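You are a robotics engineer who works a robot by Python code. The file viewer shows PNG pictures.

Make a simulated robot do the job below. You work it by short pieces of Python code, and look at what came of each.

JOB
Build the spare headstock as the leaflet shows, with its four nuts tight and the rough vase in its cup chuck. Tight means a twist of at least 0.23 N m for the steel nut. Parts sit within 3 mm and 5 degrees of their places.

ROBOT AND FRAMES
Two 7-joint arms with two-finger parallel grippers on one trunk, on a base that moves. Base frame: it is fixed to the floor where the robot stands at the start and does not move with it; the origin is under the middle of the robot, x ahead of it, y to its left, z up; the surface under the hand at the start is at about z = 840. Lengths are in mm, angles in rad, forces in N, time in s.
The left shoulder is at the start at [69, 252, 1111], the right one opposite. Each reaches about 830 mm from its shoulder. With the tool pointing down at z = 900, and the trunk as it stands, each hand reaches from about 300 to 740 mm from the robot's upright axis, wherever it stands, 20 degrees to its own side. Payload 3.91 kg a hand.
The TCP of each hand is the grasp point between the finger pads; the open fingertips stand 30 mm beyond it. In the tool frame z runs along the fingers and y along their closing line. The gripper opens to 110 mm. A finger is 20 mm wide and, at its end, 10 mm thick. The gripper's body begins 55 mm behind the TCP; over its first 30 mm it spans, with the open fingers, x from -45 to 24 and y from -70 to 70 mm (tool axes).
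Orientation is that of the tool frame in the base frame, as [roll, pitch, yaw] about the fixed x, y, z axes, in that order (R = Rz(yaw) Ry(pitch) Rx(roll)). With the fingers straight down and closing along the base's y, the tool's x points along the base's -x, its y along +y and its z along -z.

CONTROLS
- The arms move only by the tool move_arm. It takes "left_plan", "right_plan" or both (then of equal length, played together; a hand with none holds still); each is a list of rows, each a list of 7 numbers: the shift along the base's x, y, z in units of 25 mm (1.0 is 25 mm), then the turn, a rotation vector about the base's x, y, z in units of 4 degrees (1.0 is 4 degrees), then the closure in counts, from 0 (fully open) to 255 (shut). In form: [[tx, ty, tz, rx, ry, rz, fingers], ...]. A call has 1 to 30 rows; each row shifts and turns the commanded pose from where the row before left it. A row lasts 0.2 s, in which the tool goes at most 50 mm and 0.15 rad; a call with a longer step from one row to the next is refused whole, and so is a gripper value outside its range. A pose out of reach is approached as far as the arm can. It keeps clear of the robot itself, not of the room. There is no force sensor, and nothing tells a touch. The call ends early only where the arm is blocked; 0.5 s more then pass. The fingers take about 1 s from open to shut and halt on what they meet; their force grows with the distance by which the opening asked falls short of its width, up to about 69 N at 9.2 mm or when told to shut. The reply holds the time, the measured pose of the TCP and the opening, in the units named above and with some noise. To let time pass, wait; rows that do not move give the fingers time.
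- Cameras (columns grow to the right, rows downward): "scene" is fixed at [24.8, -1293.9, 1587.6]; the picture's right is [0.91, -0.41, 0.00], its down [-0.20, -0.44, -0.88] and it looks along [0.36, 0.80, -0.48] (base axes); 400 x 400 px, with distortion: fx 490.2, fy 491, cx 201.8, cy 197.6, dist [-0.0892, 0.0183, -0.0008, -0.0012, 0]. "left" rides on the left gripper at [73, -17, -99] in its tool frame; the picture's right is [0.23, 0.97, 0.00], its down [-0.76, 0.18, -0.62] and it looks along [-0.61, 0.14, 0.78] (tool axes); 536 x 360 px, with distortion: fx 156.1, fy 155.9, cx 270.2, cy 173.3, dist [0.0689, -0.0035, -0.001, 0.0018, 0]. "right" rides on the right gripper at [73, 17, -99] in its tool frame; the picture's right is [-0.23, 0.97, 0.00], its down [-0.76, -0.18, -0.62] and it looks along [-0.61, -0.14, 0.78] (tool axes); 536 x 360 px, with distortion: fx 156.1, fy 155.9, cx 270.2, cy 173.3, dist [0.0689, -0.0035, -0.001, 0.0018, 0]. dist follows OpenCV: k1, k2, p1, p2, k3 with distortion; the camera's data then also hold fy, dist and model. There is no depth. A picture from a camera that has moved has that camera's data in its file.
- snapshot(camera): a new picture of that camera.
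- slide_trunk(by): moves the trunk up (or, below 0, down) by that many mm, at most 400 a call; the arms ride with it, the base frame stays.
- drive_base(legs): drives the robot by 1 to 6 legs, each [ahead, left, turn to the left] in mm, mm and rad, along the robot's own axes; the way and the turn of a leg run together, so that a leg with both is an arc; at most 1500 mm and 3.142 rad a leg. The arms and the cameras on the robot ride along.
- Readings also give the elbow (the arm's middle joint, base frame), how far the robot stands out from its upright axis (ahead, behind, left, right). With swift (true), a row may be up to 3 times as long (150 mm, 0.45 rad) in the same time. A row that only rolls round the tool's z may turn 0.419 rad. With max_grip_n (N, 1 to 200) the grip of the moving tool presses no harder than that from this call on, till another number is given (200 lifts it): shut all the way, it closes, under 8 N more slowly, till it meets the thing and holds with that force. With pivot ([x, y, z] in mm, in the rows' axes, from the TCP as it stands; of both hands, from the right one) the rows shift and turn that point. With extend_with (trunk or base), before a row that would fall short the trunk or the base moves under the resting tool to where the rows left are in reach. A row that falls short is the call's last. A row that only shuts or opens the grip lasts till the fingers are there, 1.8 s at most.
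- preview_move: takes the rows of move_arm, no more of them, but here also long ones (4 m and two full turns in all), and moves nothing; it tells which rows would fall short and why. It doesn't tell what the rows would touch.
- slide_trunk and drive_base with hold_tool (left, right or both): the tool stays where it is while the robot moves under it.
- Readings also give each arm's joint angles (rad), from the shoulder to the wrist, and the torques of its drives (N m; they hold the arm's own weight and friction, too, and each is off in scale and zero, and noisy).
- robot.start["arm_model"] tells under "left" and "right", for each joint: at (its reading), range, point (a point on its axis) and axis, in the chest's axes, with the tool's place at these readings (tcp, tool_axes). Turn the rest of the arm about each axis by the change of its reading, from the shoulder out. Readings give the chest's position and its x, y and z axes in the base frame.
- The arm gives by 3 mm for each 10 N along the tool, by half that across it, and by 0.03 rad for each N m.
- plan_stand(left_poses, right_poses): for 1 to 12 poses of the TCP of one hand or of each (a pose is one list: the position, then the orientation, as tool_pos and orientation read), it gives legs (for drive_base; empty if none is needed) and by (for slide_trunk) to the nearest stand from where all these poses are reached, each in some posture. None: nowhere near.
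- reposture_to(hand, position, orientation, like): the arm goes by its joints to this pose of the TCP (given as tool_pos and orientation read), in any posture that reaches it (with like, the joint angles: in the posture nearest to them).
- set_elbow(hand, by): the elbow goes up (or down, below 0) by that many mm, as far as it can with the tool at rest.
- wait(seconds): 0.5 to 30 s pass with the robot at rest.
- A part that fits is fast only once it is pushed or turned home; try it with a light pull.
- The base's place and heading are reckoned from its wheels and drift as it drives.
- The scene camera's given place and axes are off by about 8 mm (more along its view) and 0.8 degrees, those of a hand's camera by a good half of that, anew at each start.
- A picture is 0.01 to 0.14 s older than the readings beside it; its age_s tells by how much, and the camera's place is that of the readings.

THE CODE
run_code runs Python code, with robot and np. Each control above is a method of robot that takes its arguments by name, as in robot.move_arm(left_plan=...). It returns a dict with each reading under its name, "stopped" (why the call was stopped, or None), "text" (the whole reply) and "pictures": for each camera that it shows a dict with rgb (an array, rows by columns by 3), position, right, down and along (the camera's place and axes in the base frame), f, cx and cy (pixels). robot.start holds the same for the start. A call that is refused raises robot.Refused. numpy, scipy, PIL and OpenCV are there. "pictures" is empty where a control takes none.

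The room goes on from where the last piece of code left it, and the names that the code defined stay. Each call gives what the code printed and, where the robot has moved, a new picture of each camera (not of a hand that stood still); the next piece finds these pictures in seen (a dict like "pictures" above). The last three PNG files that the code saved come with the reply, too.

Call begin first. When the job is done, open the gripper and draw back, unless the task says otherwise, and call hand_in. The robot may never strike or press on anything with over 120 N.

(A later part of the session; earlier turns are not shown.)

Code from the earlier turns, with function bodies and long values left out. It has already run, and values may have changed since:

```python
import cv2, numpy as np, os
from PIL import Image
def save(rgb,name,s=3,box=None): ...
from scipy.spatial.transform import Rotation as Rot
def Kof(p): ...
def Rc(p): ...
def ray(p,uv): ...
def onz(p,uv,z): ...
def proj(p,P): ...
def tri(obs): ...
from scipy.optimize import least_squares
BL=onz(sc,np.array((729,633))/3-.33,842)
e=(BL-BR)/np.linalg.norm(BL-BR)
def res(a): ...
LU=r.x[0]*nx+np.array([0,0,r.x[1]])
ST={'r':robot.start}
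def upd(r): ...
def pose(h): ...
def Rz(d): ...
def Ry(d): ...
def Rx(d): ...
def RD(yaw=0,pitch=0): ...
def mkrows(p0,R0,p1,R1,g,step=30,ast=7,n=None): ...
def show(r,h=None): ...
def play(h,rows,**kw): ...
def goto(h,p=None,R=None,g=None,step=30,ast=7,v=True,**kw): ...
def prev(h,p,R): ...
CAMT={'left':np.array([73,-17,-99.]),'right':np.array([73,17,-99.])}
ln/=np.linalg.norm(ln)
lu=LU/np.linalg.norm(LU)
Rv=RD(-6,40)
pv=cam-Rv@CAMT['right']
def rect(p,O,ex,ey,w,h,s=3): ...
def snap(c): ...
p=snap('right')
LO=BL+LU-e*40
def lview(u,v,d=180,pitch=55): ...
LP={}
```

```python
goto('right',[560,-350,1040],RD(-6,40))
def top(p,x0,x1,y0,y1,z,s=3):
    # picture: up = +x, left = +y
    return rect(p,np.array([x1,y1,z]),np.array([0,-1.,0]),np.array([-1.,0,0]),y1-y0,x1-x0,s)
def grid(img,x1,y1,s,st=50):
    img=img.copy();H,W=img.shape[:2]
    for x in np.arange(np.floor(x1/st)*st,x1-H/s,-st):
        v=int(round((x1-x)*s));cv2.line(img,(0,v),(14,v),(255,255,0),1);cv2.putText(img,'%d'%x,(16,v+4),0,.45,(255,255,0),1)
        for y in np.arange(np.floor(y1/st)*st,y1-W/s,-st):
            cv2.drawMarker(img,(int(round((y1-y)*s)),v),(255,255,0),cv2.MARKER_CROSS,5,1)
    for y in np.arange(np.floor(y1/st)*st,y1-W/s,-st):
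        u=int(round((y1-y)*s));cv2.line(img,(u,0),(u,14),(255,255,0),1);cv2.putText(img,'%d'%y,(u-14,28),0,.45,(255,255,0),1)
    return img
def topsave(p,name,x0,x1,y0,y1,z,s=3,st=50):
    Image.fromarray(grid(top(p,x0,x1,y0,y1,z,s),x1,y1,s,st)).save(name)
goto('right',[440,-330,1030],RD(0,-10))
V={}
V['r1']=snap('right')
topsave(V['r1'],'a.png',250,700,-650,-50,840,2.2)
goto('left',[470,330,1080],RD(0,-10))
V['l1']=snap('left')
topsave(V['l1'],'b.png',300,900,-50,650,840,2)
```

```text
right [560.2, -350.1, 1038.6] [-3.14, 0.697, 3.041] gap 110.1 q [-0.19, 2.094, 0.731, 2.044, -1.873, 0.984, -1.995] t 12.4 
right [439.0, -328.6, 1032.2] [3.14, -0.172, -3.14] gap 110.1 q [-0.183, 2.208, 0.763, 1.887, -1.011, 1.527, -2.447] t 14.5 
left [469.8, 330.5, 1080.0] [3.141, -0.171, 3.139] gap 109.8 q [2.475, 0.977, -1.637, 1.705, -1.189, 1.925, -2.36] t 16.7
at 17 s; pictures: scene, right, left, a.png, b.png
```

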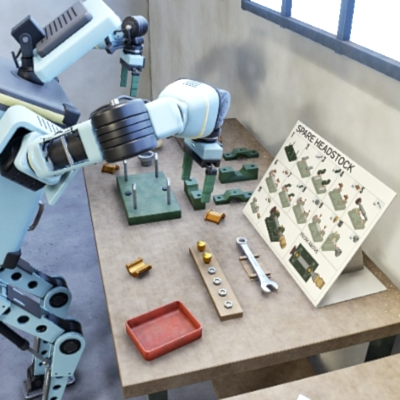

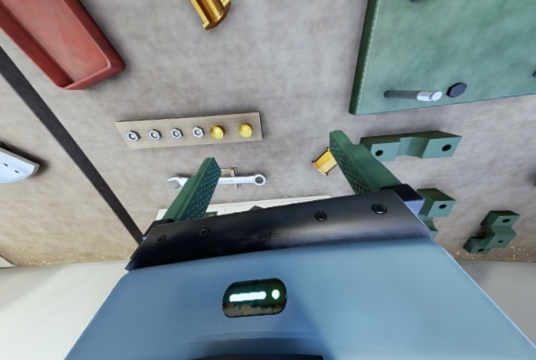

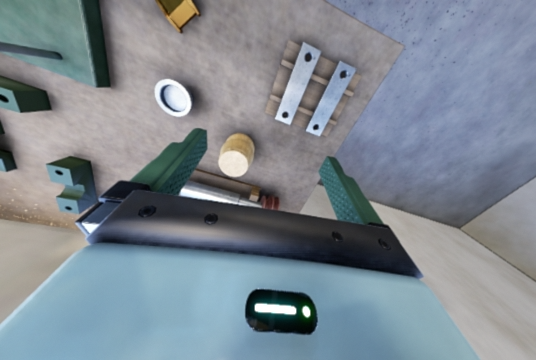

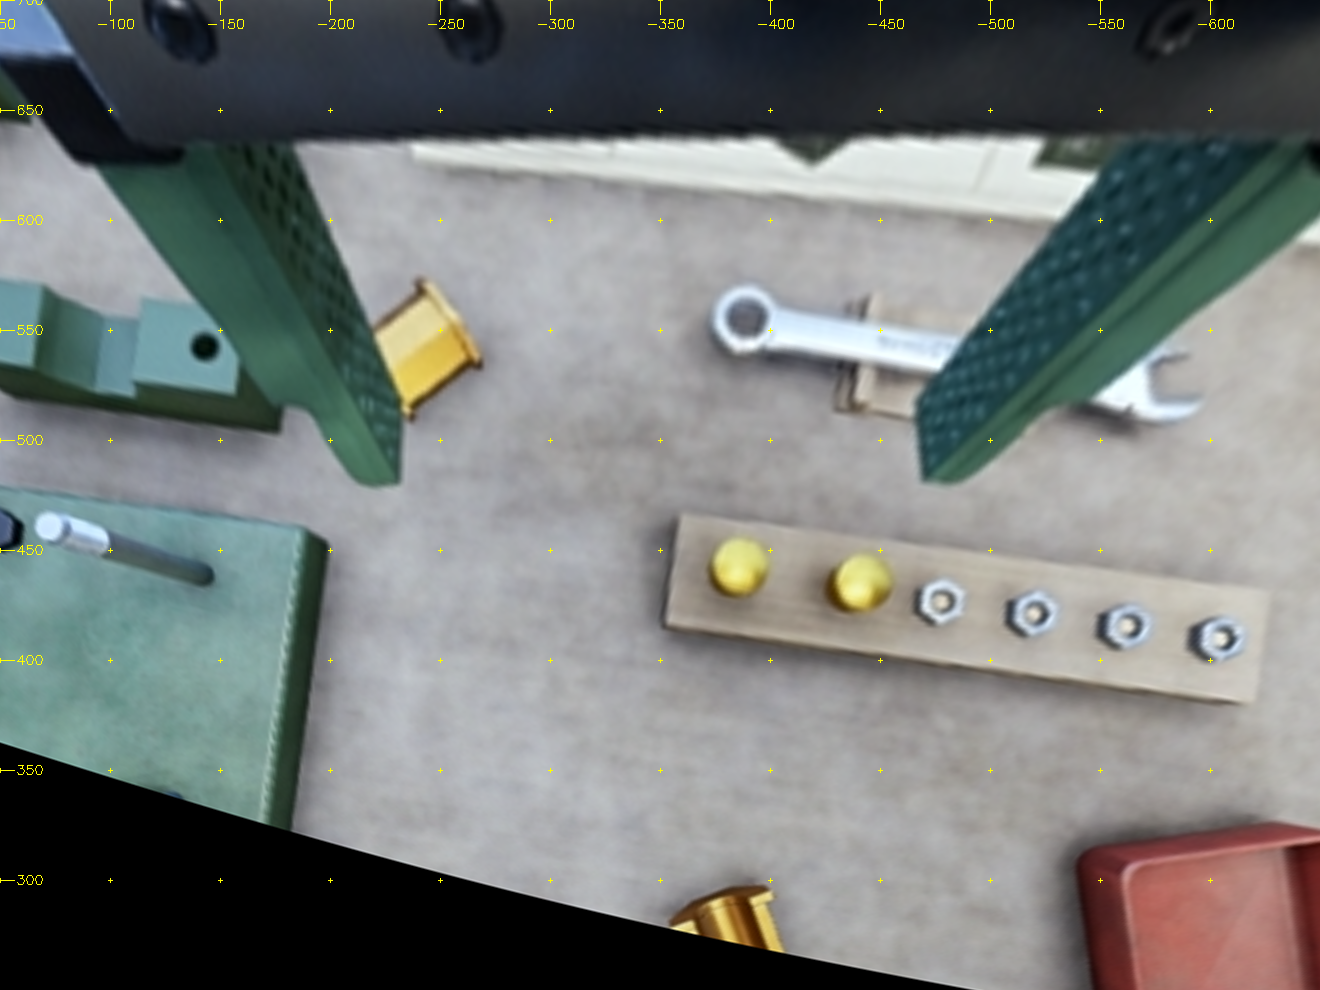

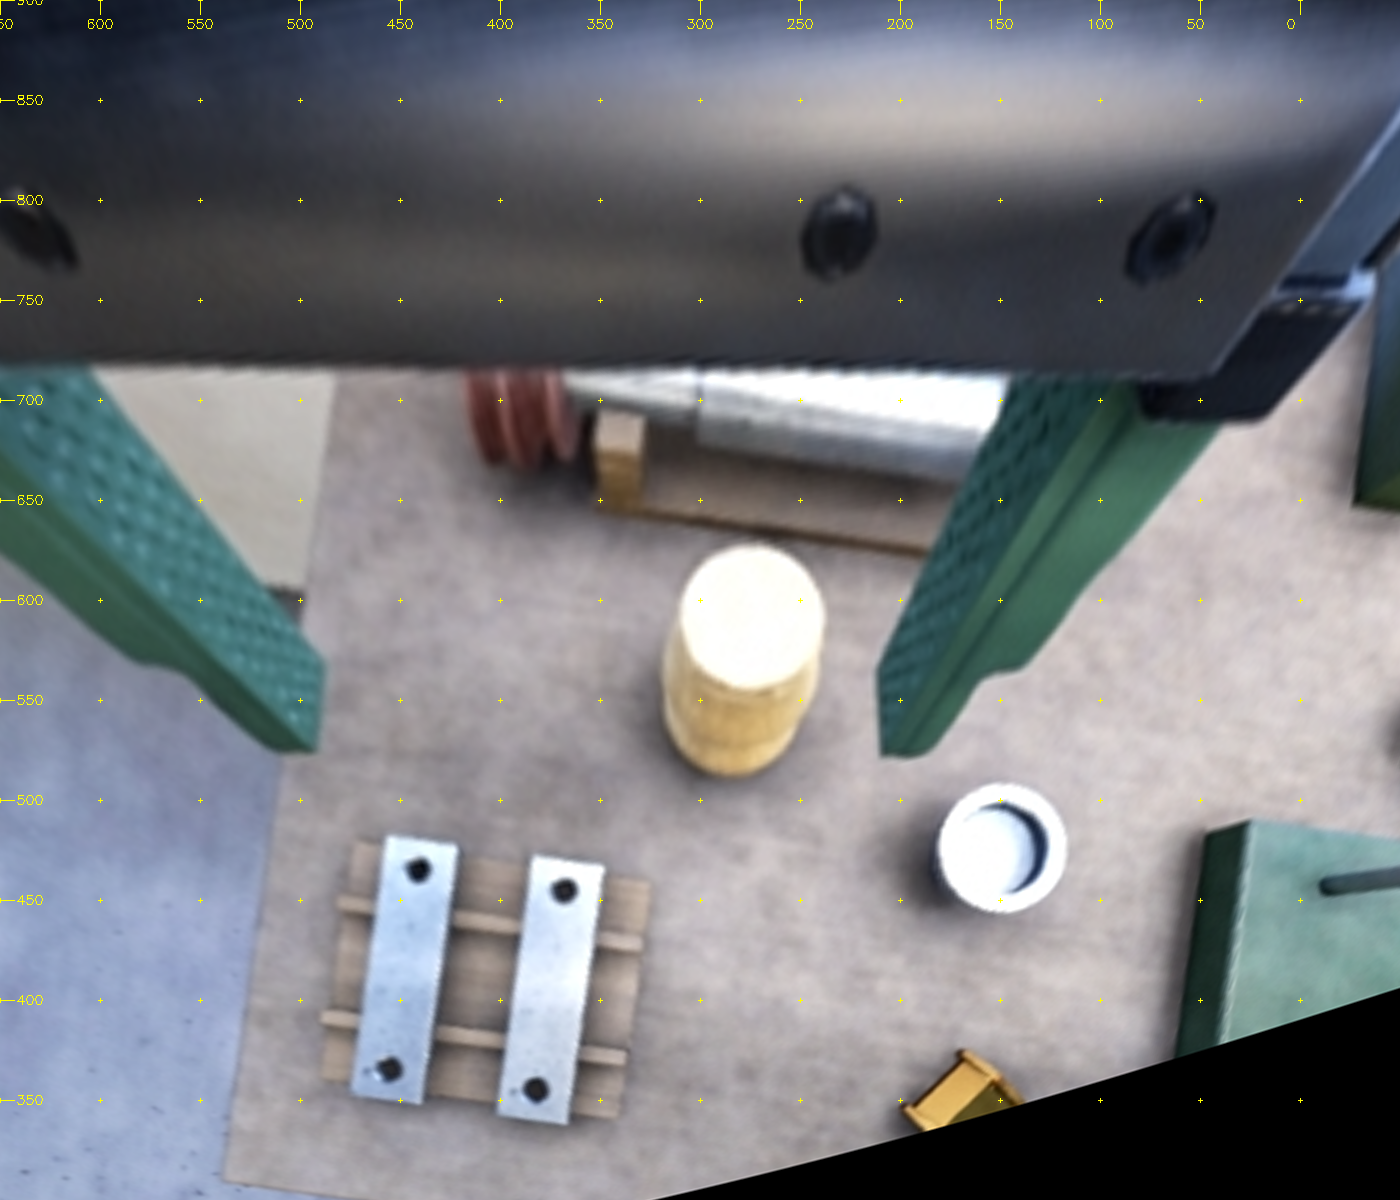

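```python
def snapw(h,w=0.5):
    if w: upd(robot.wait(seconds=w))
    r=upd(robot.snapshot(camera=h)); p=r['pictures'][h]
    p['tp'],p['tR']=pose(h); p['gap']=ST['r'][h+'_finger_gap'];p['hand']=h
    return p
CR=[]
for pos,yaw,pit in [((400,-250,1030),0,0),((430,-200,1040),20,-25),((450,-150,1030),0,15),((440,-220,1030),-45,-15),((440,-250,1030),-90,10),((430,-180,1040),-90,-25),((440,-250,1030),-135,0),((430,-240,1030),-180,0),((480,-240,1040),-180,-20),((450,-260,1030),-230,-10)]:
    r=goto('right',pos,RD(yaw,pit))
    if r['stopped']:break
    CR.append(snapw('right'))
def mosaic(ps,name,nc=3,s=1):
    ims=[p['rgb'] if isinstance(p,dict) else p for p in ps]
    while len(ims)%nc: ims.append(ims[0]*0)
    save(np.vstack([np.hstack(ims[i:i+nc]) for i in range(0,len(ims),nc)]),name,s)
mosaic(CR,'a.png')
for p in CR: print(p['tR'].T@(p['position']-p['tp']), Rot.from_matrix(p['tR'].T@Rc(p)).as_rotvec()*57.3)
```

```text
right [400.5, -250.3, 1028.9] [-3.134, -0.007, 3.141] gap 110.1 q [-0.133, 2.267, 0.833, 2.182, -1.082, 1.325, -2.115] t 17.7 
right [429.1, -199.7, 1039.8] [3.138, -0.439, -2.793] gap 110.1 q [-0.466, 2.559, 1.068, 1.758, -0.838, 1.709, -2.503] t 19.6 
right [451.3, -149.1, 1030.4] [3.138, 0.264, -3.14] gap 110.1 q [-0.354, 2.498, 1.101, 2.138, -1.361, 1.227, -1.77] t 22.0 
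right [439.3, -220.8, 1029.5] [-3.135, -0.263, 2.351] gap 110.1 q [-0.384, 2.311, 1.012, 1.911, -0.895, 1.389, -1.477] t 24.5 
right [439.7, -249.1, 1031.7] [3.139, 0.172, 1.57] gap 110.1 q [-0.227, 2.416, 0.873, 2.037, -1.145, 1.415, -0.538] t 27.0 
right [429.3, -180.2, 1040.2] [-3.141, -0.441, 1.569] gap 110.1 q [-0.34, 2.21, 1.014, 2.084, -0.922, 1.063, -0.653] t 28.9 
right [439.9, -250.0, 1028.7] [-3.138, 0.003, 0.785] gap 110.1 q [-0.159, 2.361, 0.773, 2.037, -1.044, 1.269, 0.133] t 31.3 
right [430.5, -239.6, 1029.2] [3.139, 0.002, -0.003] gap 110.1 q [-0.14, 2.375, 0.778, 2.072, -1.035, 1.255, 0.96] t 33.6 
right [480.9, -240.1, 1042.2] [-3.137, -0.348, -0.002] gap 110.1 q [-0.101, 2.365, 0.75, 2.128, -1.36, 1.056, 1.117] t 35.2 
right [450.1, -259.4, 1028.0] [3.135, -0.175, -0.876] gap 110.1 q [-0.14, 2.398, 0.766, 2.08, -1.201, 1.286, 1.897] t 37.7 
[ 72.77  18.96 -99.93] [-27.24 -34.56  98.84]
[  73.05   17.78 -100.38] [-27.41 -34.58  98.72]
[  74.17   18.51 -100.22] [-27.4  -34.57  98.78]
[ 74.1   19.01 -99.98] [-27.33 -34.61  98.83]
[ 73.76  17.06 -98.74] [-27.41 -34.41  98.79]
[ 73.82  18.4  -97.53] [-27.48 -34.54  98.66]
[ 74.07  16.01 -99.35] [-27.43 -34.49  98.79]
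[  73.12   16.59 -100.08] [-27.29 -34.49  98.69]
[ 72.52  16.58 -98.12] [-27.39 -34.58  98.84]
[ 74.58  16.97 -99.9 ] [-27.45 -34.58  98.73]
at 38 s; pictures: scene, right, a.png
```

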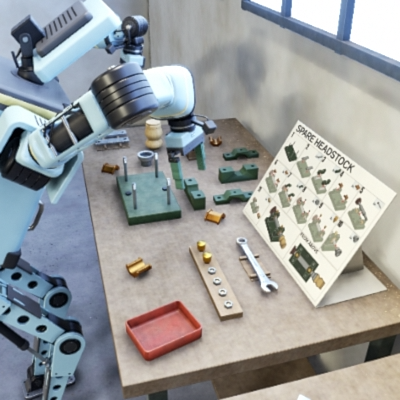

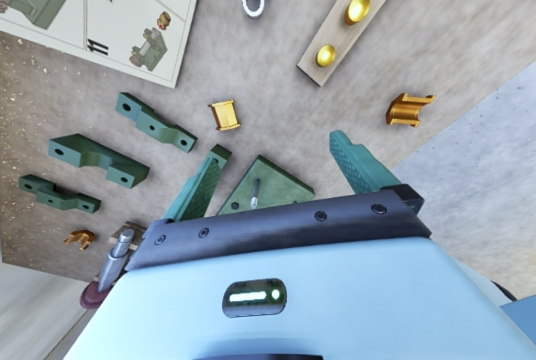

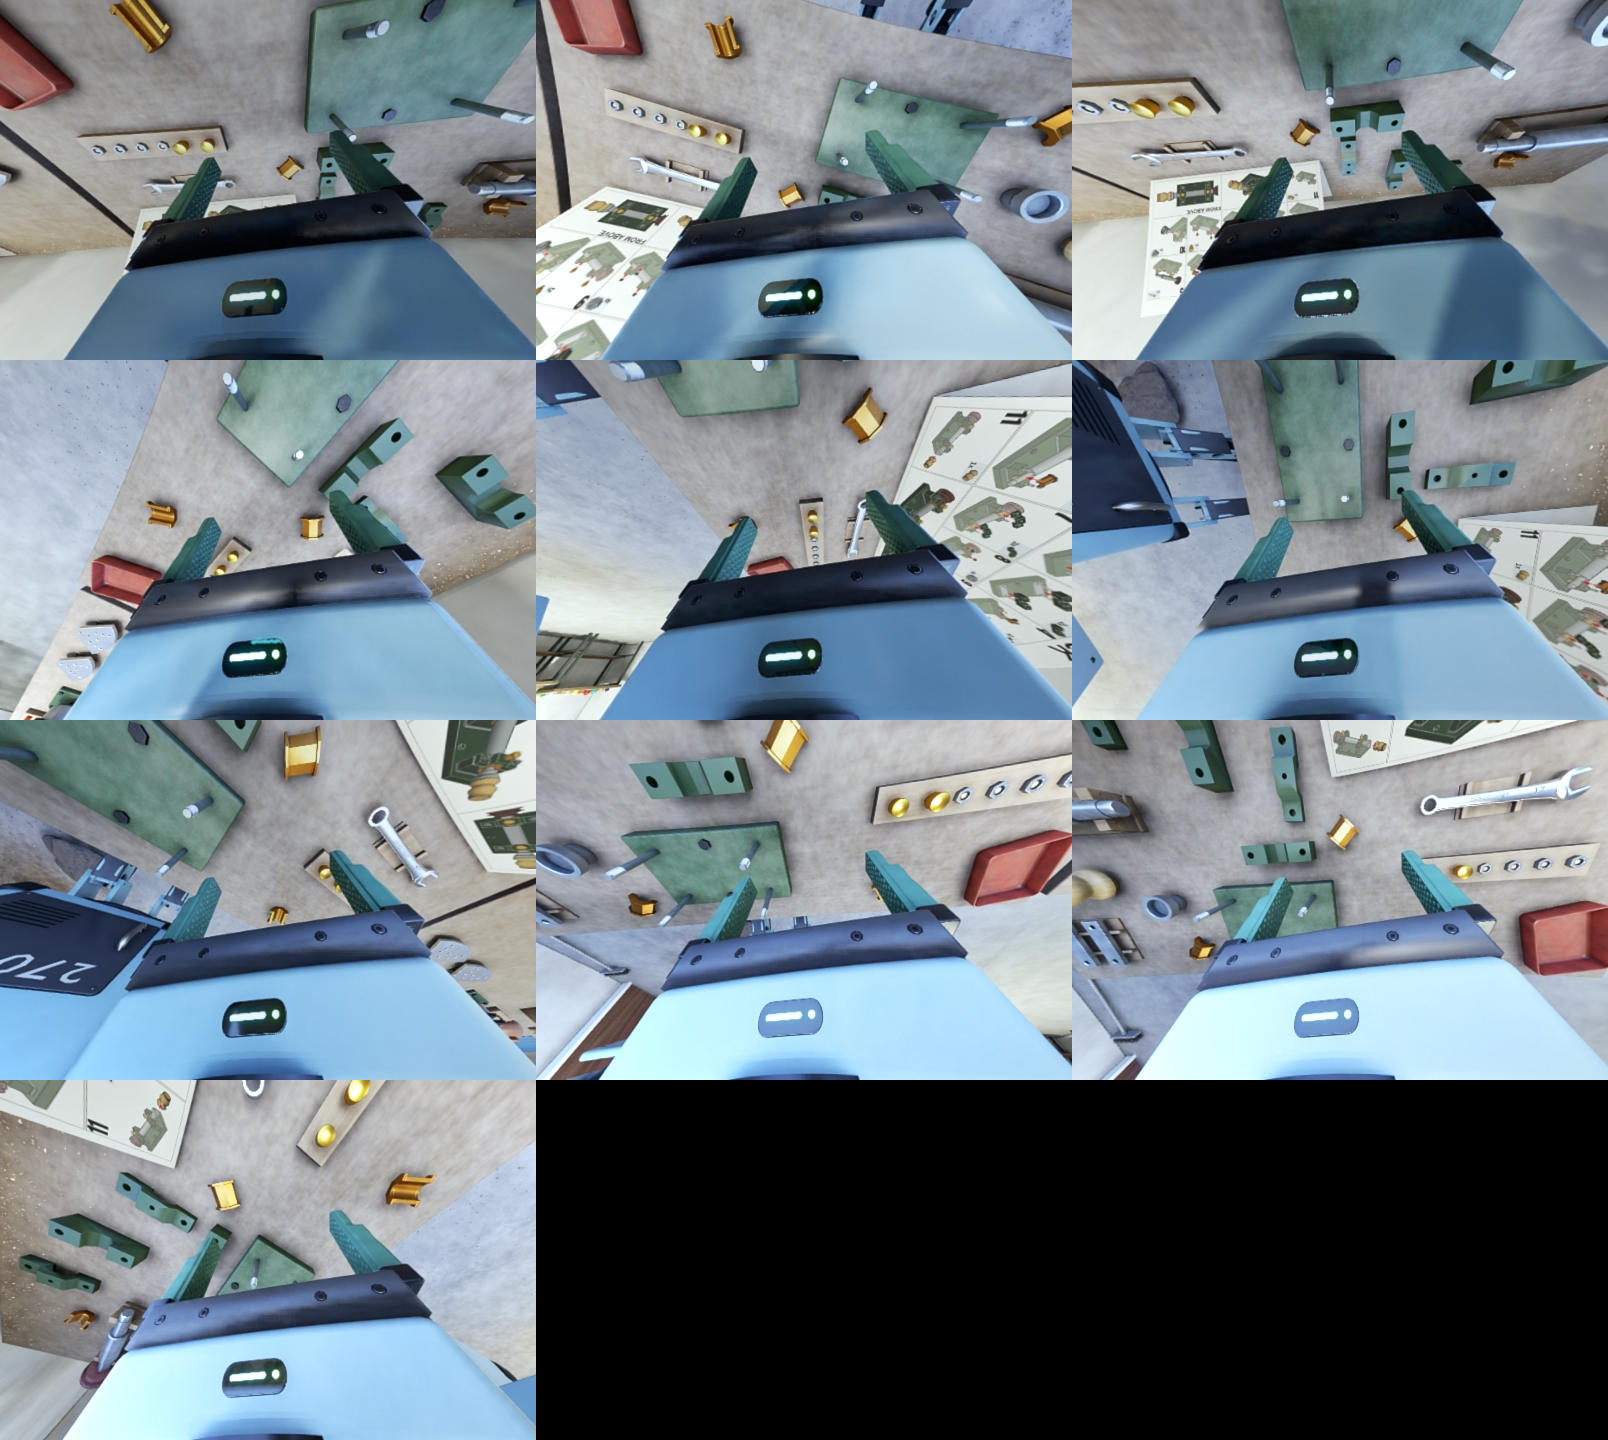

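```python
A=[];B=[]
for i in range(8):
    r=robot.snapshot(camera='right');p=r['pictures']['right']
    if i==0: print(r.keys(), r['text'])
    A.append(np.r_[p['position'],Rot.from_matrix(Rc(p)).as_rotvec()*57.3])
    r=robot.wait(seconds=.5);B.append(np.r_[r['right_tool_pos'],np.array(r['right_orientation'])*1000,np.array(r['right_joint angles'])*1000,r['right_joint torques'],r['chest position'],r['robot x, y, heading']])
print(np.array(A));print(np.array(B))
```

```text
dict_keys(['stopped', 'text', 'taken', 'pictures']) taken
[[ 474.   -313.   1139.6    40.17 -164.93  -42.9 ]
 [ 474.   -313.   1139.6    40.21 -164.92  -42.9 ]
 [ 474.   -313.   1139.6    40.21 -164.92  -42.9 ]
 [ 474.   -313.   1139.6    40.21 -164.91  -42.89]
 [ 474.   -313.   1139.6    40.21 -164.91  -42.89]
 [ 474.   -313.   1139.6    40.21 -164.91  -42.89]
 [ 474.   -313.   1139.6    40.21 -164.91  -42.89]
 [ 474.   -313.   1139.6    40.21 -164.91  -42.89]]
[[  450.3   -259.7   1028.2   3134.    -175.    -873.    -138.    2396.     766.    2079.   -1201.    1288.    1894.      13.48     4.36     5.58    -3.34
     -0.24    -0.02     0.12    51.3     -0.4   1120.4     -1.3      2.9      0.01]
 [  450.4   -259.7   1028.2   3134.    -175.    -873.    -138.    2396.     766.    2079.   -1201.    1288.    1894.      13.52     4.31     5.59    -3.5
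     -0.21     0.01     0.1     51.3     -0.4   1120.4     -1.3      2.9      0.01]
 [  450.4   -259.7   1028.1   3134.    -175.    -873.    -138.    2396.     766.    2079.   -1201.    1288.    1894.      13.5      4.6      5.46    -3.34
     -0.18    -0.01     0.08    51.3     -0.4   1120.4     -1.3      2.9      0.01]
 [  450.4   -259.7   1028.1   3134.    -175.    -873.    -138.    2396.     766.    2079.   -1201.    1288.    1894.      13.54     4.53     5.71    -3.33
     -0.23     0.       0.15    51.3     -0.4   1120.4     -1.3      2.9      0.01]
 [  450.4   -259.7   1028.1   3134.    -175.    -873.    -138.    2396.     766.    2079.   -1201.    1286.    1894.      13.43     4.54     5.59    -3.57
     -0.24     0.       0.1     51.3     -0.4   1120.4     -1.3      2.9      0.01]
 [  450.4   -259.7   1028.1   3134.    -175.    -873.    -138.    2396.     766.    2079.   -1201.    1286.    1894.      13.42     4.42     5.6     -3.23
     -0.23     0.01     0.07    51.3     -0.4   1120.4     -1.3      2.9      0.01]
 [  450.4   -259.7   1028.1   3134.    -175.    -873.    -138.    2396.     766.    2079.   -1201.    1286.    1894.      13.53     4.73     5.67    -3.45
     -0.27     0.       0.1     51.3     -0.4   1120.4     -1.3      2.9      0.01]
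 [  450.4   -259.7   1028.1   3134.    -175.    -873.    -138.    2396.     766.    2079.   -1201.    1288.    1894.      13.59     4.79     5.61    -3.68
     -0.22     0.03     0.11    51.3     -0.4   1120.4     -1.3      2.9      0.01]]
at 42 s; pictures: scene
```

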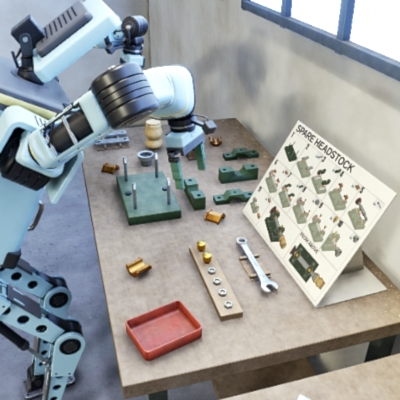

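```python
MASK={}
m=np.full((360,536),255,np.uint8)
cv2.fillPoly(m,[np.array([(40,360),(120,262),(146,218),(162,208),(204,152),(218,152),(228,172),(214,208),(345,188),(324,146),(326,126),(346,125),(372,145),(400,180),(416,180),(432,205),(438,235),(536,345),(536,360)])],0);MASK['right']=m
m=np.full((360,536),255,np.uint8)
cv2.fillPoly(m,[np.array([(0,320),(70,225),(100,182),(128,174),(160,143),(190,124),(212,124),(213,152),(192,190),(325,203),(314,168),(324,150),(340,152),(385,218),(400,224),(430,275),(500,360),(0,360)])],0);MASK['left']=m
def topm(p,x0,x1,y0,y1,z,s):
    q=dict(p);q['rgb']=MASK[p['hand']]
    return top(p,x0,x1,y0,y1,z,s),top(q,x0,x1,y0,y1,z,s)>250
def matchviews(ps,box,z,s=1.0,hw=16,sr=14,st=14,thr=0.8):
    x0,x1,y0,y1=box
    T=[]
    for p in ps:
        im,m=topm(p,x0,x1,y0,y1,z,s)
        g=cv2.cvtColor(im,cv2.COLOR_RGB2GRAY).astype(np.float32)
        g=np.log(g+20);g=cv2.GaussianBlur(g,(0,0),1.2)-cv2.GaussianBlur(g,(0,0),7)
        m=cv2.erode(m.astype(np.uint8),np.ones((2*hw+9,2*hw+9),np.uint8))>0
        T.append((g,m))
    M=[]
    H,W=T[0][0].shape
    for i in range(len(ps)):
      for j in range(i+1,len(ps)):
        for v in range(hw+sr,H-hw-sr,st):
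          for u in range(hw+sr,W-hw-sr,st):
            if not(T[i][1][v,u] and T[j][1][v,u]):continue
            P=np.array([x1-v/s,y1-u/s,z])
            if max(np.linalg.norm(P-ps[k]['position']) for k in(i,j))>430: continue
            a=T[i][0][v-hw:v+hw+1,u-hw:u+hw+1];b=T[j][0][v-hw-sr:v+hw+sr+1,u-hw-sr:u+hw+sr+1]
            gy,gx=np.gradient(a);ev=np.linalg.eigvalsh([[(gx*gx).sum(),(gx*gy).sum()],[(gx*gy).sum(),(gy*gy).sum()]])
            if ev[0]<0.2*ev[1]:continue
            c=cv2.matchTemplate(b,a,cv2.TM_CCOEFF_NORMED);_,mx,_,(a1,b1)=cv2.minMaxLoc(c)
            if mx<thr or min(a1,b1)<1 or max(a1,b1)>2*sr-1:continue
            du=a1-sr+.5*(c[b1,a1-1]-c[b1,a1+1])/(c[b1,a1-1]-2*mx+c[b1,a1+1]);dv=b1-sr+.5*(c[b1-1,a1]-c[b1+1,a1])/(c[b1-1,a1]-2*mx+c[b1+1,a1])
            Q=np.array([x1-(v+dv)/s,y1-(u+du)/s,z])
            M.append((i,j,*proj(ps[i],P)[0],*proj(ps[j],Q)[0],a.std(),mx))
    return np.array(M)
import time;t=time.time()
M=matchviews(CR,(220,750,-560,150),840,thr=.75);print(M.shape,time.time()-t)
def corr(p,d,src='cam'):
    q=dict(p)
    if src=='cam': R=Rc(p);o=np.array(p['position'])
    else: R=p['tR']@RM[p['hand']];o=p['tp']+p['tR']@CAMT[p['hand']]
    q['position']=o+R@d[:3];R=R@Rot.from_rotvec(d[3:6]/57.296).as_matrix()
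    q['right'],q['down'],q['along']=R.T
    return q
RM={'right':Rot.from_matrix([p['tR'].T@Rc(p) for p in CR]).mean().as_matrix()}
def nrm(p,uv):
    n=cv2.undistortPointsIter(np.array(uv,float).reshape(-1,1,2),Kof(p),np.array(p['dist'],float),None,None,(3,100,1e-9)).reshape(-1,2)
    return np.c_[n,np.ones(len(n))]
def planeres(ps,M,z,N):
    O=np.array([p['position'] for p in ps]);R=np.array([Rc(p) for p in ps])
    out=[]
    for k in (0,1):
        I=M[:,k].astype(int);d=np.einsum('nij,nj->ni',R[I],N[k]);out.append(O[I]+d*((z-O[I,2])/d[:,2])[:,None])
    return (out[0]-out[1])[:,:2]
def calib(ps,M,src='cam'):
    N=[nrm(ps[0],M[:,2:4]),nrm(ps[0],M[:,4:6])]
    f=lambda a:planeres([corr(p,a,src) for p in ps],M,840+a[6],N).ravel()
    a=np.zeros(7)
    for sc_ in(3,1,.5): a=least_squares(f,a,loss='cauchy',f_scale=sc_).x
    e=np.linalg.norm(f(a).reshape(-1,2),axis=1);print(src,a,'med',np.median(e),(e<1).mean(),(e<2).mean())
    return a,e
Mt=M[M[:,6]<0.02];print(len(Mt))
for src in('cam','tool'): a,e=calib(CR,Mt,src)
```

```text
(6243, 8) 11.647361755371094
4207
cam [ 0.26 -1.32 -7.43  0.23  0.06  0.17 -1.29] med 0.9301126522152298 0.5526503446636558 0.9524601854052769
tool [ 0.   -1.48 -9.1   0.16  0.15  0.19 -1.18] med 0.9138013387818626 0.5604944140717851 0.9360589493700975
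at 42 s; pictures: none, as the robot has not moved
```

```python
def calib2(ps,M,a0,src='cam',sp=.6,sr=.12,w=.15):
    N=[nrm(ps[0],M[:,2:4]),nrm(ps[0],M[:,4:6])];n=len(ps)
    def mk(a):
        qs=[]
        for i,p in enumerate(ps):
            q=corr(p,a,src);b=a[7+6*i:13+6*i]
            q['position']=q['position']+b[:3];R=Rot.from_rotvec(b[3:]/57.296).as_matrix()@Rc(q);q['right'],q['down'],q['along']=R.T;qs.append(q)
        return qs
    def f(a):
        r=planeres(mk(a),M,840+a[6],N).ravel()/.3
        r=np.sign(r)*np.sqrt(np.log1p(r*r))*w
        return np.r_[r,(a[7:].reshape(-1,6)/np.array([sp]*3+[sr]*3)).ravel()]
    s=least_squares(f,np.r_[a0[:7],np.zeros(6*n)]);a=s.x
    e=np.linalg.norm(planeres(mk(a),M,840+a[6],N),axis=1)
    print(src,a[:7],np.sqrt(np.diag(np.linalg.inv(s.jac.T@s.jac)))[:7],'med',np.median(e),s.cost);print(a[7:].reshape(-1,6))
    return a,mk(a)
for src in('cam','tool'): a2,qs=calib2(CR,Mt,a,src,w=.4)
print(np.array([p['position']-p['tp']-p['tR']@CAMT['right'] for p in CR]))
```

```text
cam [-0.58 -0.58 -7.32  0.11  0.15  0.2   3.74] [0.32 0.63 0.99 0.04 0.09 0.14 1.92] med 0.24765608156553576 337.89797401611077
[[ 0.18  0.15 -0.05  0.01  0.02  0.01]
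 [-0.27  0.34  0.02 -0.08  0.09  0.01]
 [ 0.17 -1.25 -0.1  -0.08 -0.02  0.02]
 [-0.64  0.11  0.07  0.1   0.02  0.01]
 [ 0.38  0.29  0.18 -0.09 -0.02  0.03]
 [ 0.22 -0.22 -0.21 -0.02 -0.04  0.03]
 [ 0.33 -0.07  0.28 -0.1  -0.   -0.03]
 [ 0.27 -0.17  0.32  0.04 -0.02 -0.07]
 [ 0.23  0.37  0.04  0.01 -0.07 -0.01]
 [-0.87  0.45 -0.53  0.1   0.05 -0.01]]
tool [-0.04 -0.44 -8.65  0.14  0.12  0.24  3.68] [0.32 0.63 0.99 0.04 0.09 0.14 1.91] med 0.2503866345121098 349.14636575359833
[[ 0.46  0.55  0.3  -0.04  0.04 -0.07]
 [ 0.11 -0.12  0.71 -0.05  0.03  0.04]
 [-0.56 -0.99  0.49 -0.07 -0.06 -0.  ]
 [-0.25  0.57  0.79  0.08  0.03 -0.05]
 [-0.08 -0.44 -0.59 -0.04 -0.09  0.06]
 [ 0.78  0.06 -1.57 -0.03 -0.15  0.12]
 [-0.24  0.43  0.16 -0.12 -0.01 -0.04]
 [ 0.04 -0.16  0.82  0.11 -0.07 -0.01]
 [ 0.04  0.58 -1.3   0.02 -0.03 -0.08]
 [-0.31 -0.48  0.18  0.08 -0.01  0.  ]]
[[ 0.23  1.96  0.93]
 [ 0.24  0.91  1.28]
 [-1.45  1.51  0.87]
 [ 0.85  2.01  1.22]
 [ 0.06  0.71 -0.39]
 [ 1.4   1.37 -0.98]
 [ 0.05  1.46  0.35]
 [ 0.12  0.42  1.08]
 [-0.16  0.42 -0.99]
 [ 0.93 -1.05  1.16]]
at 42 s; pictures: none, as the robot has not moved
```

```python
goto('right',(430,-280,1040),RD(-115,0));goto('right',(400,-330,1050),RD(0,0))
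CR.append(snapw('right'))
CL=[]
for pos,yaw,pit in [((420,330,1060),0,0),((470,150,1050),-15,-25),((480,80,1030),0,15),((520,60,1030),45,-15),((560,100,1030),90,10),((520,0,1060),90,-30),((560,150,1060),135,0),((560,100,1040),180,0),((600,200,1080),180,-25),((500,200,1060),230,-10),((520,200,1130),180,-20)]:
    r=goto('left',pos,RD(yaw,pit))
    if r['stopped']:break
    CL.append(snapw('left'))
mosaic(CL,'a.png')
```

```text
right [430.0, -281.1, 1041.4] [-3.139, -0.003, 1.139] gap 110.1 q [-0.262, 2.173, 0.974, 2.059, -1.145, 1.466, -0.202] t 46.0 
right [400.3, -328.9, 1048.5] [3.139, 0.003, 3.139] gap 110.1 q [-0.297, 1.951, 1.121, 2.131, -1.204, 1.655, -2.244] t 49.7 
left [420.3, 330.7, 1060.3] [-3.139, 0.0, 3.14] gap 109.8 q [2.515, 1.168, -1.625, 2.039, -1.255, 1.798, -2.241] t 51.0 
left [469.3, 151.1, 1049.5] [-3.138, -0.437, 2.886] gap 109.8 q [2.456, 0.464, -1.791, 1.517, -0.923, 1.862, -2.344] t 53.3 
left [482.7, 78.7, 1030.3] [-3.141, 0.262, 3.141] gap 109.8 q [2.587, 0.452, -1.838, 1.923, -1.414, 1.351, -1.719] t 55.6 
left [519.0, 58.0, 1030.1] [3.136, -0.262, -2.356] gap 109.8 q [2.442, 0.36, -1.805, 1.435, -0.963, 1.47, -1.349] t 58.1 
left [561.0, 100.5, 1030.6] [-3.139, 0.171, -1.57] gap 109.8 q [2.595, 0.232, -2.053, 1.365, -1.094, 1.511, -0.606] t 60.5 
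left [519.6, -0.5, 1059.9] [3.137, -0.526, -1.572] gap 109.8 q [2.499, 0.415, -1.812, 1.593, -0.927, 1.044, -0.532] t 62.8 
left [558.5, 149.7, 1060.0] [-3.141, 0.007, -0.778] gap 109.8 q [2.662, 0.421, -2.058, 1.442, -1.014, 1.452, 0.073] t 65.4 
left [561.8, 100.7, 1040.5] [-3.14, 0.001, 0.002] gap 109.8 q [2.641, 0.297, -2.079, 1.398, -0.981, 1.389, 0.906] t 67.6 
left [599.2, 199.8, 1080.5] [3.14, -0.443, -0.003] gap 109.8 q [2.67, 0.639, -1.979, 1.674, -1.477, 1.243, 0.991] t 69.4 
left [499.2, 201.1, 1060.0] [3.138, -0.179, 0.874] gap 109.8 q [2.667, 0.658, -1.915, 1.833, -1.286, 1.559, 1.958] t 71.9 
left [520.9, 199.6, 1129.5] [3.14, -0.343, -0.003] gap 109.8 q [2.653, 0.745, -1.7, 1.826, -1.398, 1.555, 1.068] t 74.4
at 75 s; pictures: scene, right, left, a.png
```

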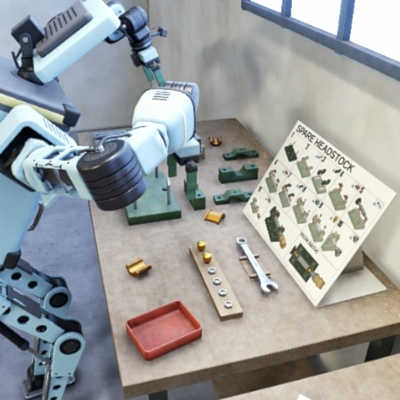

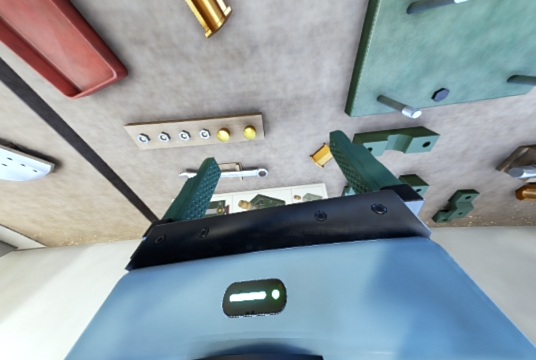

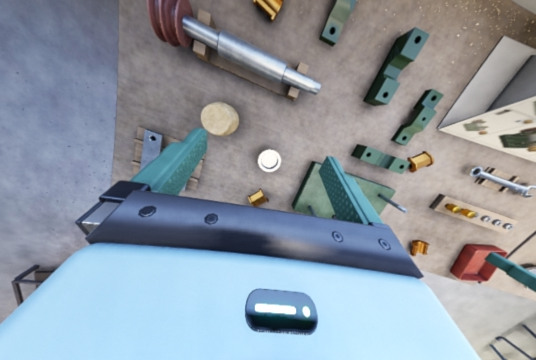

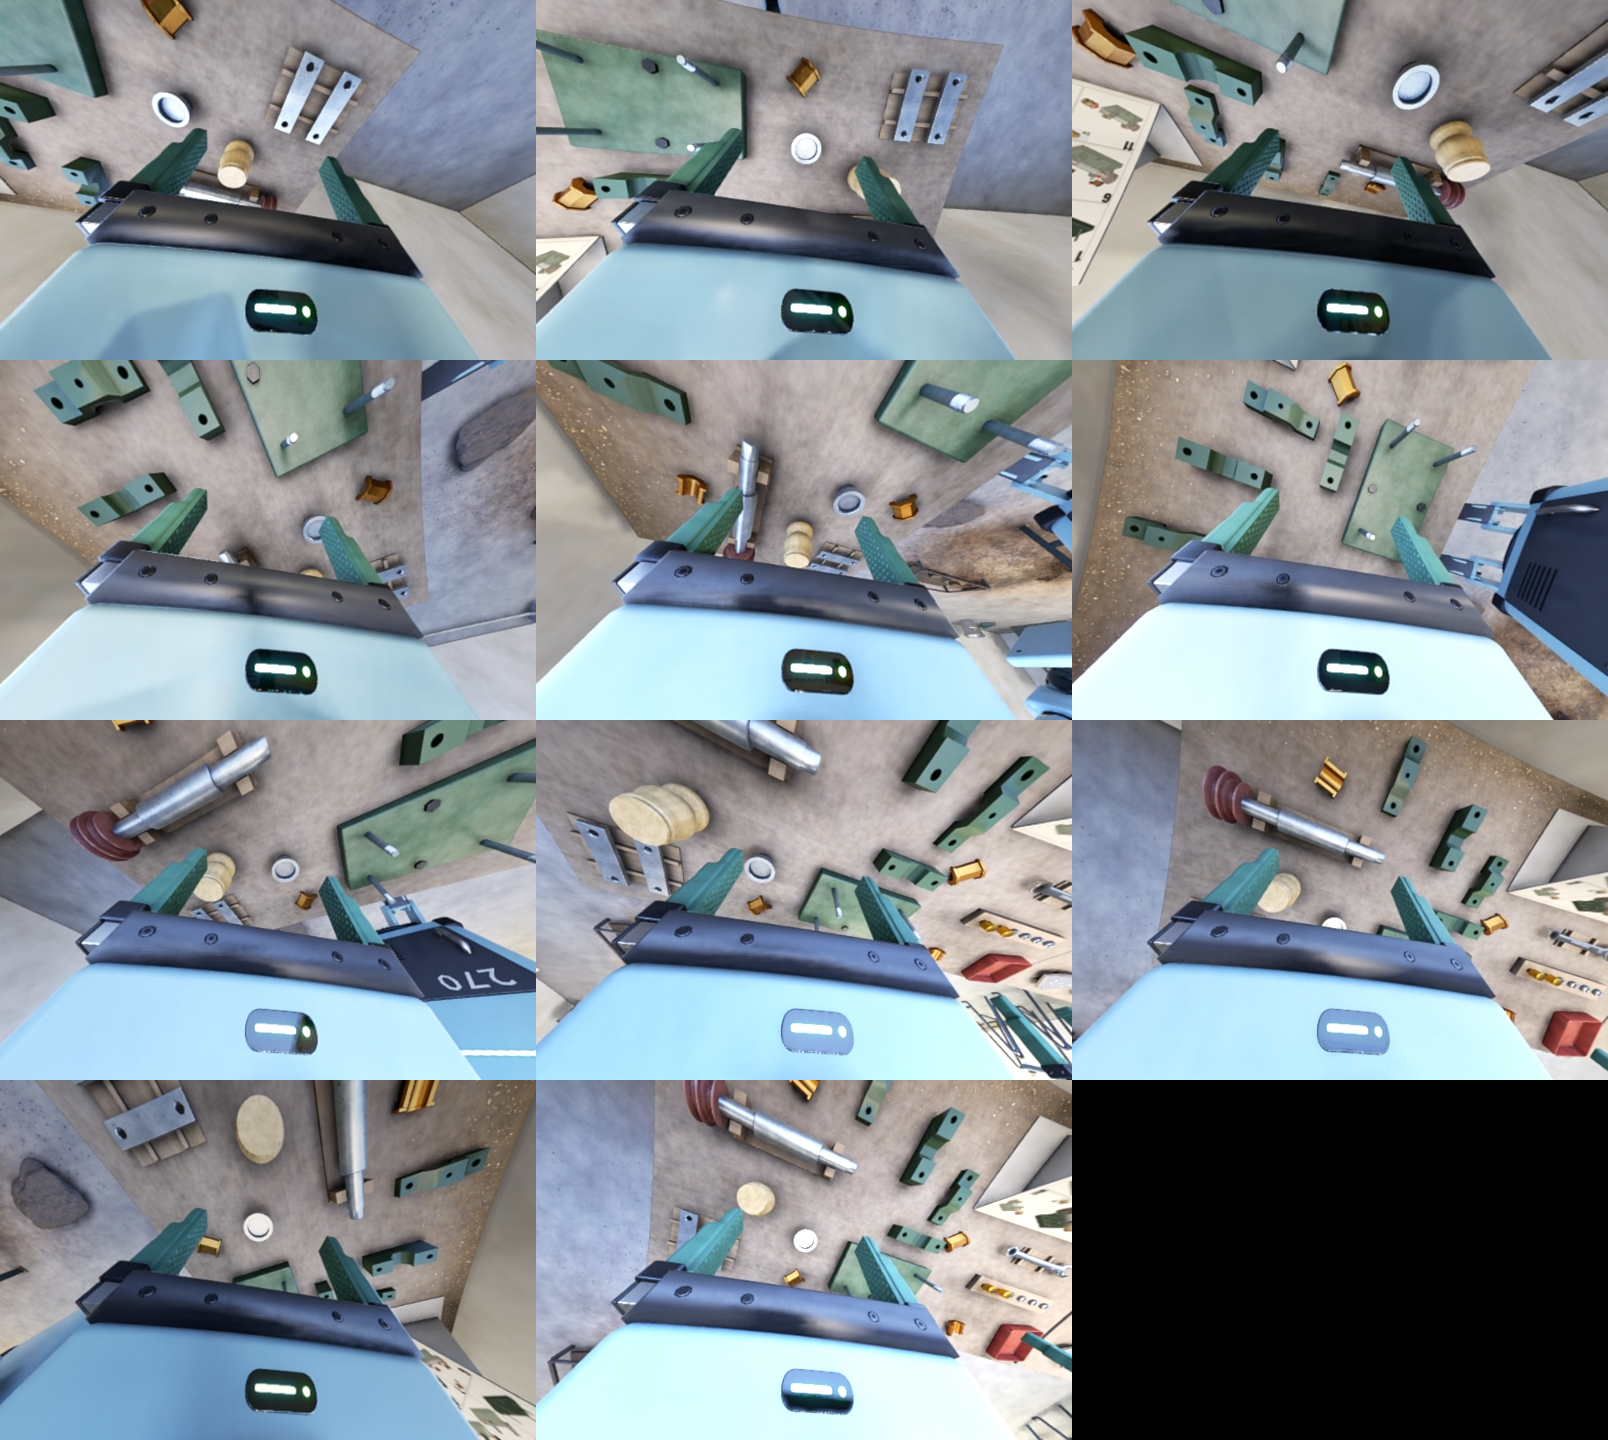

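```python
RM['left']=Rot.from_matrix([p['tR'].T@Rc(p) for p in CL]).mean().as_matrix()
AL=CR+[V['r1']]+CL+[V['l1']]
V['r1']['hand']='right';V['l1']['hand']='left'
AL=CR+CL
t=time.time()
MA=matchviews(AL,(220,820,-560,480),841,thr=.75,st=18);MA=MA[MA[:,6]<.02];print(MA.shape,time.time()-t)
def calib3(ps,M,a0=None,src='cam',sp=.6,sr=.1,w=.4):
    N=[nrm(ps[0],M[:,2:4]),nrm(ps[0],M[:,4:6])];n=len(ps)
    def mk(a):
        qs=[]
        for i,p in enumerate(ps):
            q=corr(p,a[:6] if p['hand']=='right' else a[6:12],src);b=a[13+6*i:19+6*i]
            q['position']=q['position']+b[:3];R=Rot.from_rotvec(b[3:]/57.296).as_matrix()@Rc(q);q['right'],q['down'],q['along']=R.T;qs.append(q)
        return qs
    a=np.zeros(13+6*n) if a0 is None else a0
    for sg in ((3,.8,.3) if a0 is None else (.3,)):
        def f(a):
            r=planeres(mk(a),M,840+a[12],N).ravel()/sg
            r=np.sign(r)*np.sqrt(np.log1p(r*r))*w
            return np.r_[r,(a[13:].reshape(-1,6)/np.array([sp]*3+[sr]*3)).ravel()]
        s=least_squares(f,a,max_nfev=12);a=s.x
    e=np.linalg.norm(planeres(mk(a),M,840+a[12],N),axis=1)
    print(src,a[:13],np.sqrt(np.diag(np.linalg.inv(s.jac.T@s.jac)))[:13],'med',np.median(e),s.cost,'rms',a[13:].reshape(-1,6).std(0))
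    return a,mk(a)
a3,QS=calib3(AL,MA);print(time.time()-t);print(a3[13:].reshape(-1,6))
```

```text
(5576, 8) 25.53969430923462
cam [-0.47 -0.94 -7.59  0.11  0.11  0.23  3.45 -0.59 -3.54 -0.1  -0.03 -0.19  2.21] [0.21 0.42 0.58 0.04 0.04 0.05 0.25 0.45 0.59 0.05 0.04 0.05 0.7 ] med 0.25198704936182326 476.9412666872056 rms [0.34 0.36 0.38 0.05 0.04 0.04]
45.856443643569946
[[-0.06  0.16 -0.16  0.01  0.01  0.01]
 [-0.18  0.53  0.09 -0.04  0.07  0.  ]
 [ 0.3  -0.8  -0.04 -0.07  0.    0.02]
 [-0.57  0.29  0.    0.09  0.    0.02]
 [ 0.27  0.35  0.11 -0.08 -0.03  0.03]
 [ 0.28 -0.2  -0.17  0.   -0.04  0.03]
 [ 0.35 -0.11  0.22 -0.09  0.   -0.03]
 [ 0.27 -0.17  0.37  0.05 -0.02 -0.09]
 [ 0.32  0.41 -0.01 -0.   -0.06  0.  ]
 [-0.91  0.54 -0.66  0.09  0.05 -0.  ]
 [ 0.1  -0.7   0.26 -0.05  0.   -0.02]
 [ 0.25  0.02 -0.02  0.08 -0.02 -0.06]
 [-0.38  0.02  0.32 -0.01  0.06  0.  ]
 [-0.17 -0.04 -0.59  0.01 -0.02  0.08]
 [ 0.26 -0.17 -0.42 -0.01 -0.02 -0.07]
 [ 0.04 -0.35  0.43  0.01  0.    0.  ]
 [-0.25  0.53  0.66  0.09 -0.07  0.08]
 [ 0.14  0.2   0.72  0.06  0.04  0.07]
 [-0.52 -0.1  -0.04  0.03  0.03 -0.01]
 [ 0.39  0.   -0.7  -0.03 -0.08 -0.04]
 [-0.11 -0.01 -0.27  0.07 -0.04 -0.01]
 [ 0.17 -0.41 -0.1  -0.04 -0.02 -0.01]]
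at 75 s; pictures: none, as the robot has not moved
```

```python
CAL={'right':a3[:6].copy(),'left':a3[6:12].copy()};ZT=842.2
def cc(p): return corr(p,CAL[p['hand']])
def toolcam(h):
    p=dict(CR[0] if h=='right' else CL[0]);p['tp']=np.zeros(3);p['tR']=np.eye(3);return corr(p,CAL[h],'tool')
def crop(p,uv,hw=40,s=8,pts=None,lines=None,hh=None):
    hh=hh or hw
    u0,v0=int(round(uv[0]))-hw,int(round(uv[1]))-hh
    A=np.array([[s,0,(-u0+.5)*s-.5],[0,s,(-v0+.5)*s-.5]],float)
    im=cv2.warpAffine(np.ascontiguousarray(p['rgb']),A,(2*hw*s,2*hh*s),flags=cv2.INTER_CUBIC)
    tr=lambda q:(np.c_[q,np.ones(len(q))]@A.T)
    if pts is not None:
        for q in tr(proj(p,pts)): cv2.drawMarker(im,(int(round(q[0])),int(round(q[1]))),(255,0,0),cv2.MARKER_CROSS,9,1)
    for L in lines or []:
        q=proj(p,L)
        if (q>-999).all(): cv2.polylines(im,[np.round(tr(q)*8).astype(np.int32)],False,(255,0,0),1,cv2.LINE_AA,3)
    for u in range((u0//10+1)*10,u0+2*hw,10):
        x=int((u-u0+.5)*s);cv2.line(im,(x,0),(x,6),(255,255,0),1);cv2.putText(im,str(u),(x-12,18),0,.4,(255,255,0),1)
    for v in range((v0//10+1)*10,v0+2*hh,10):
        y=int((v-v0+.5)*s);cv2.line(im,(0,y),(6,y),(255,255,0),1);cv2.putText(im,str(v),(8,y+4),0,.4,(255,255,0),1)
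    return im
def fl(g,sgn): return np.array([[10,sgn*g/2,-30],[10,sgn*g/2,30],[-10,sgn*g/2,30],[-10,sgn*g/2,-30],[-10,sgn*g/2,30],[10,sgn*g/2,30],[10,sgn*(g/2+10),30]])
ims=[]
for h,p in(('right',CR[7]),('left',CL[7])):
    q=toolcam(h);q['rgb']=p['rgb']
    for sg in(-1,1): ims.append(crop(q,proj(q,[0,sg*57,15])[0],40,8,lines=[fl(110,sg)]))
mosaic(ims,'a.png',2)
```

```text
at 75 s; pictures: a.png
```

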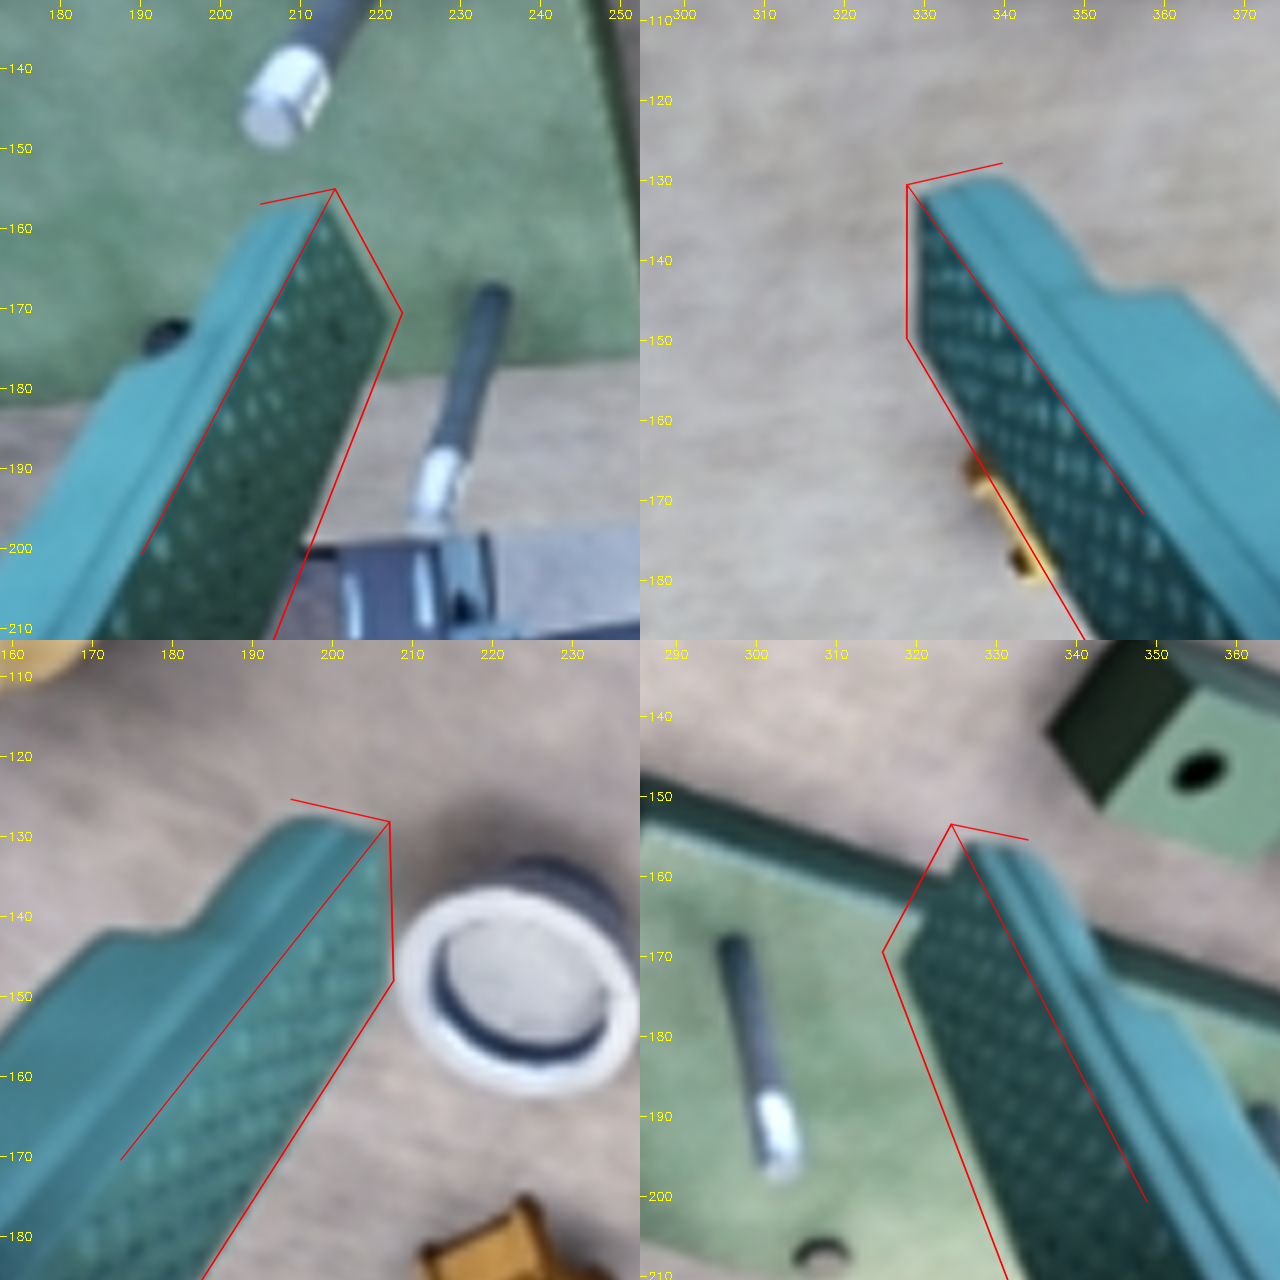

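```python
def crops(ps,P,name,hw=30,s=6,nc=4,pts=None,lines=None,idx=None):
    ims=[]
    for i,p in enumerate(ps):
        if idx is not None and i not in idx: continue
        uv=proj(p,P)[0]
        if idx is None and not(3<uv[0]<533 and 3<uv[1]<357 and MASK[p['hand']][int(uv[1]),int(uv[0])]): continue
        im=crop(p,uv,hw,s,pts=pts,lines=lines);cv2.putText(im,'#%d'%i,(im.shape[1]-50,im.shape[0]-8),0,.6,(0,255,255),2);ims.append(im)
    mosaic(ims,name,nc)
ims=[]
for i in (0,1,16,12):
    ims.append(grid(top(QS[i],290,500,-230,80,866,2.5),500,80,2.5))
mosaic(ims,'a.png',2)
mosaic([QS[1],QS[16]],'b.png',1,2.5)
```

```text
at 75 s; pictures: a.png, b.png
```

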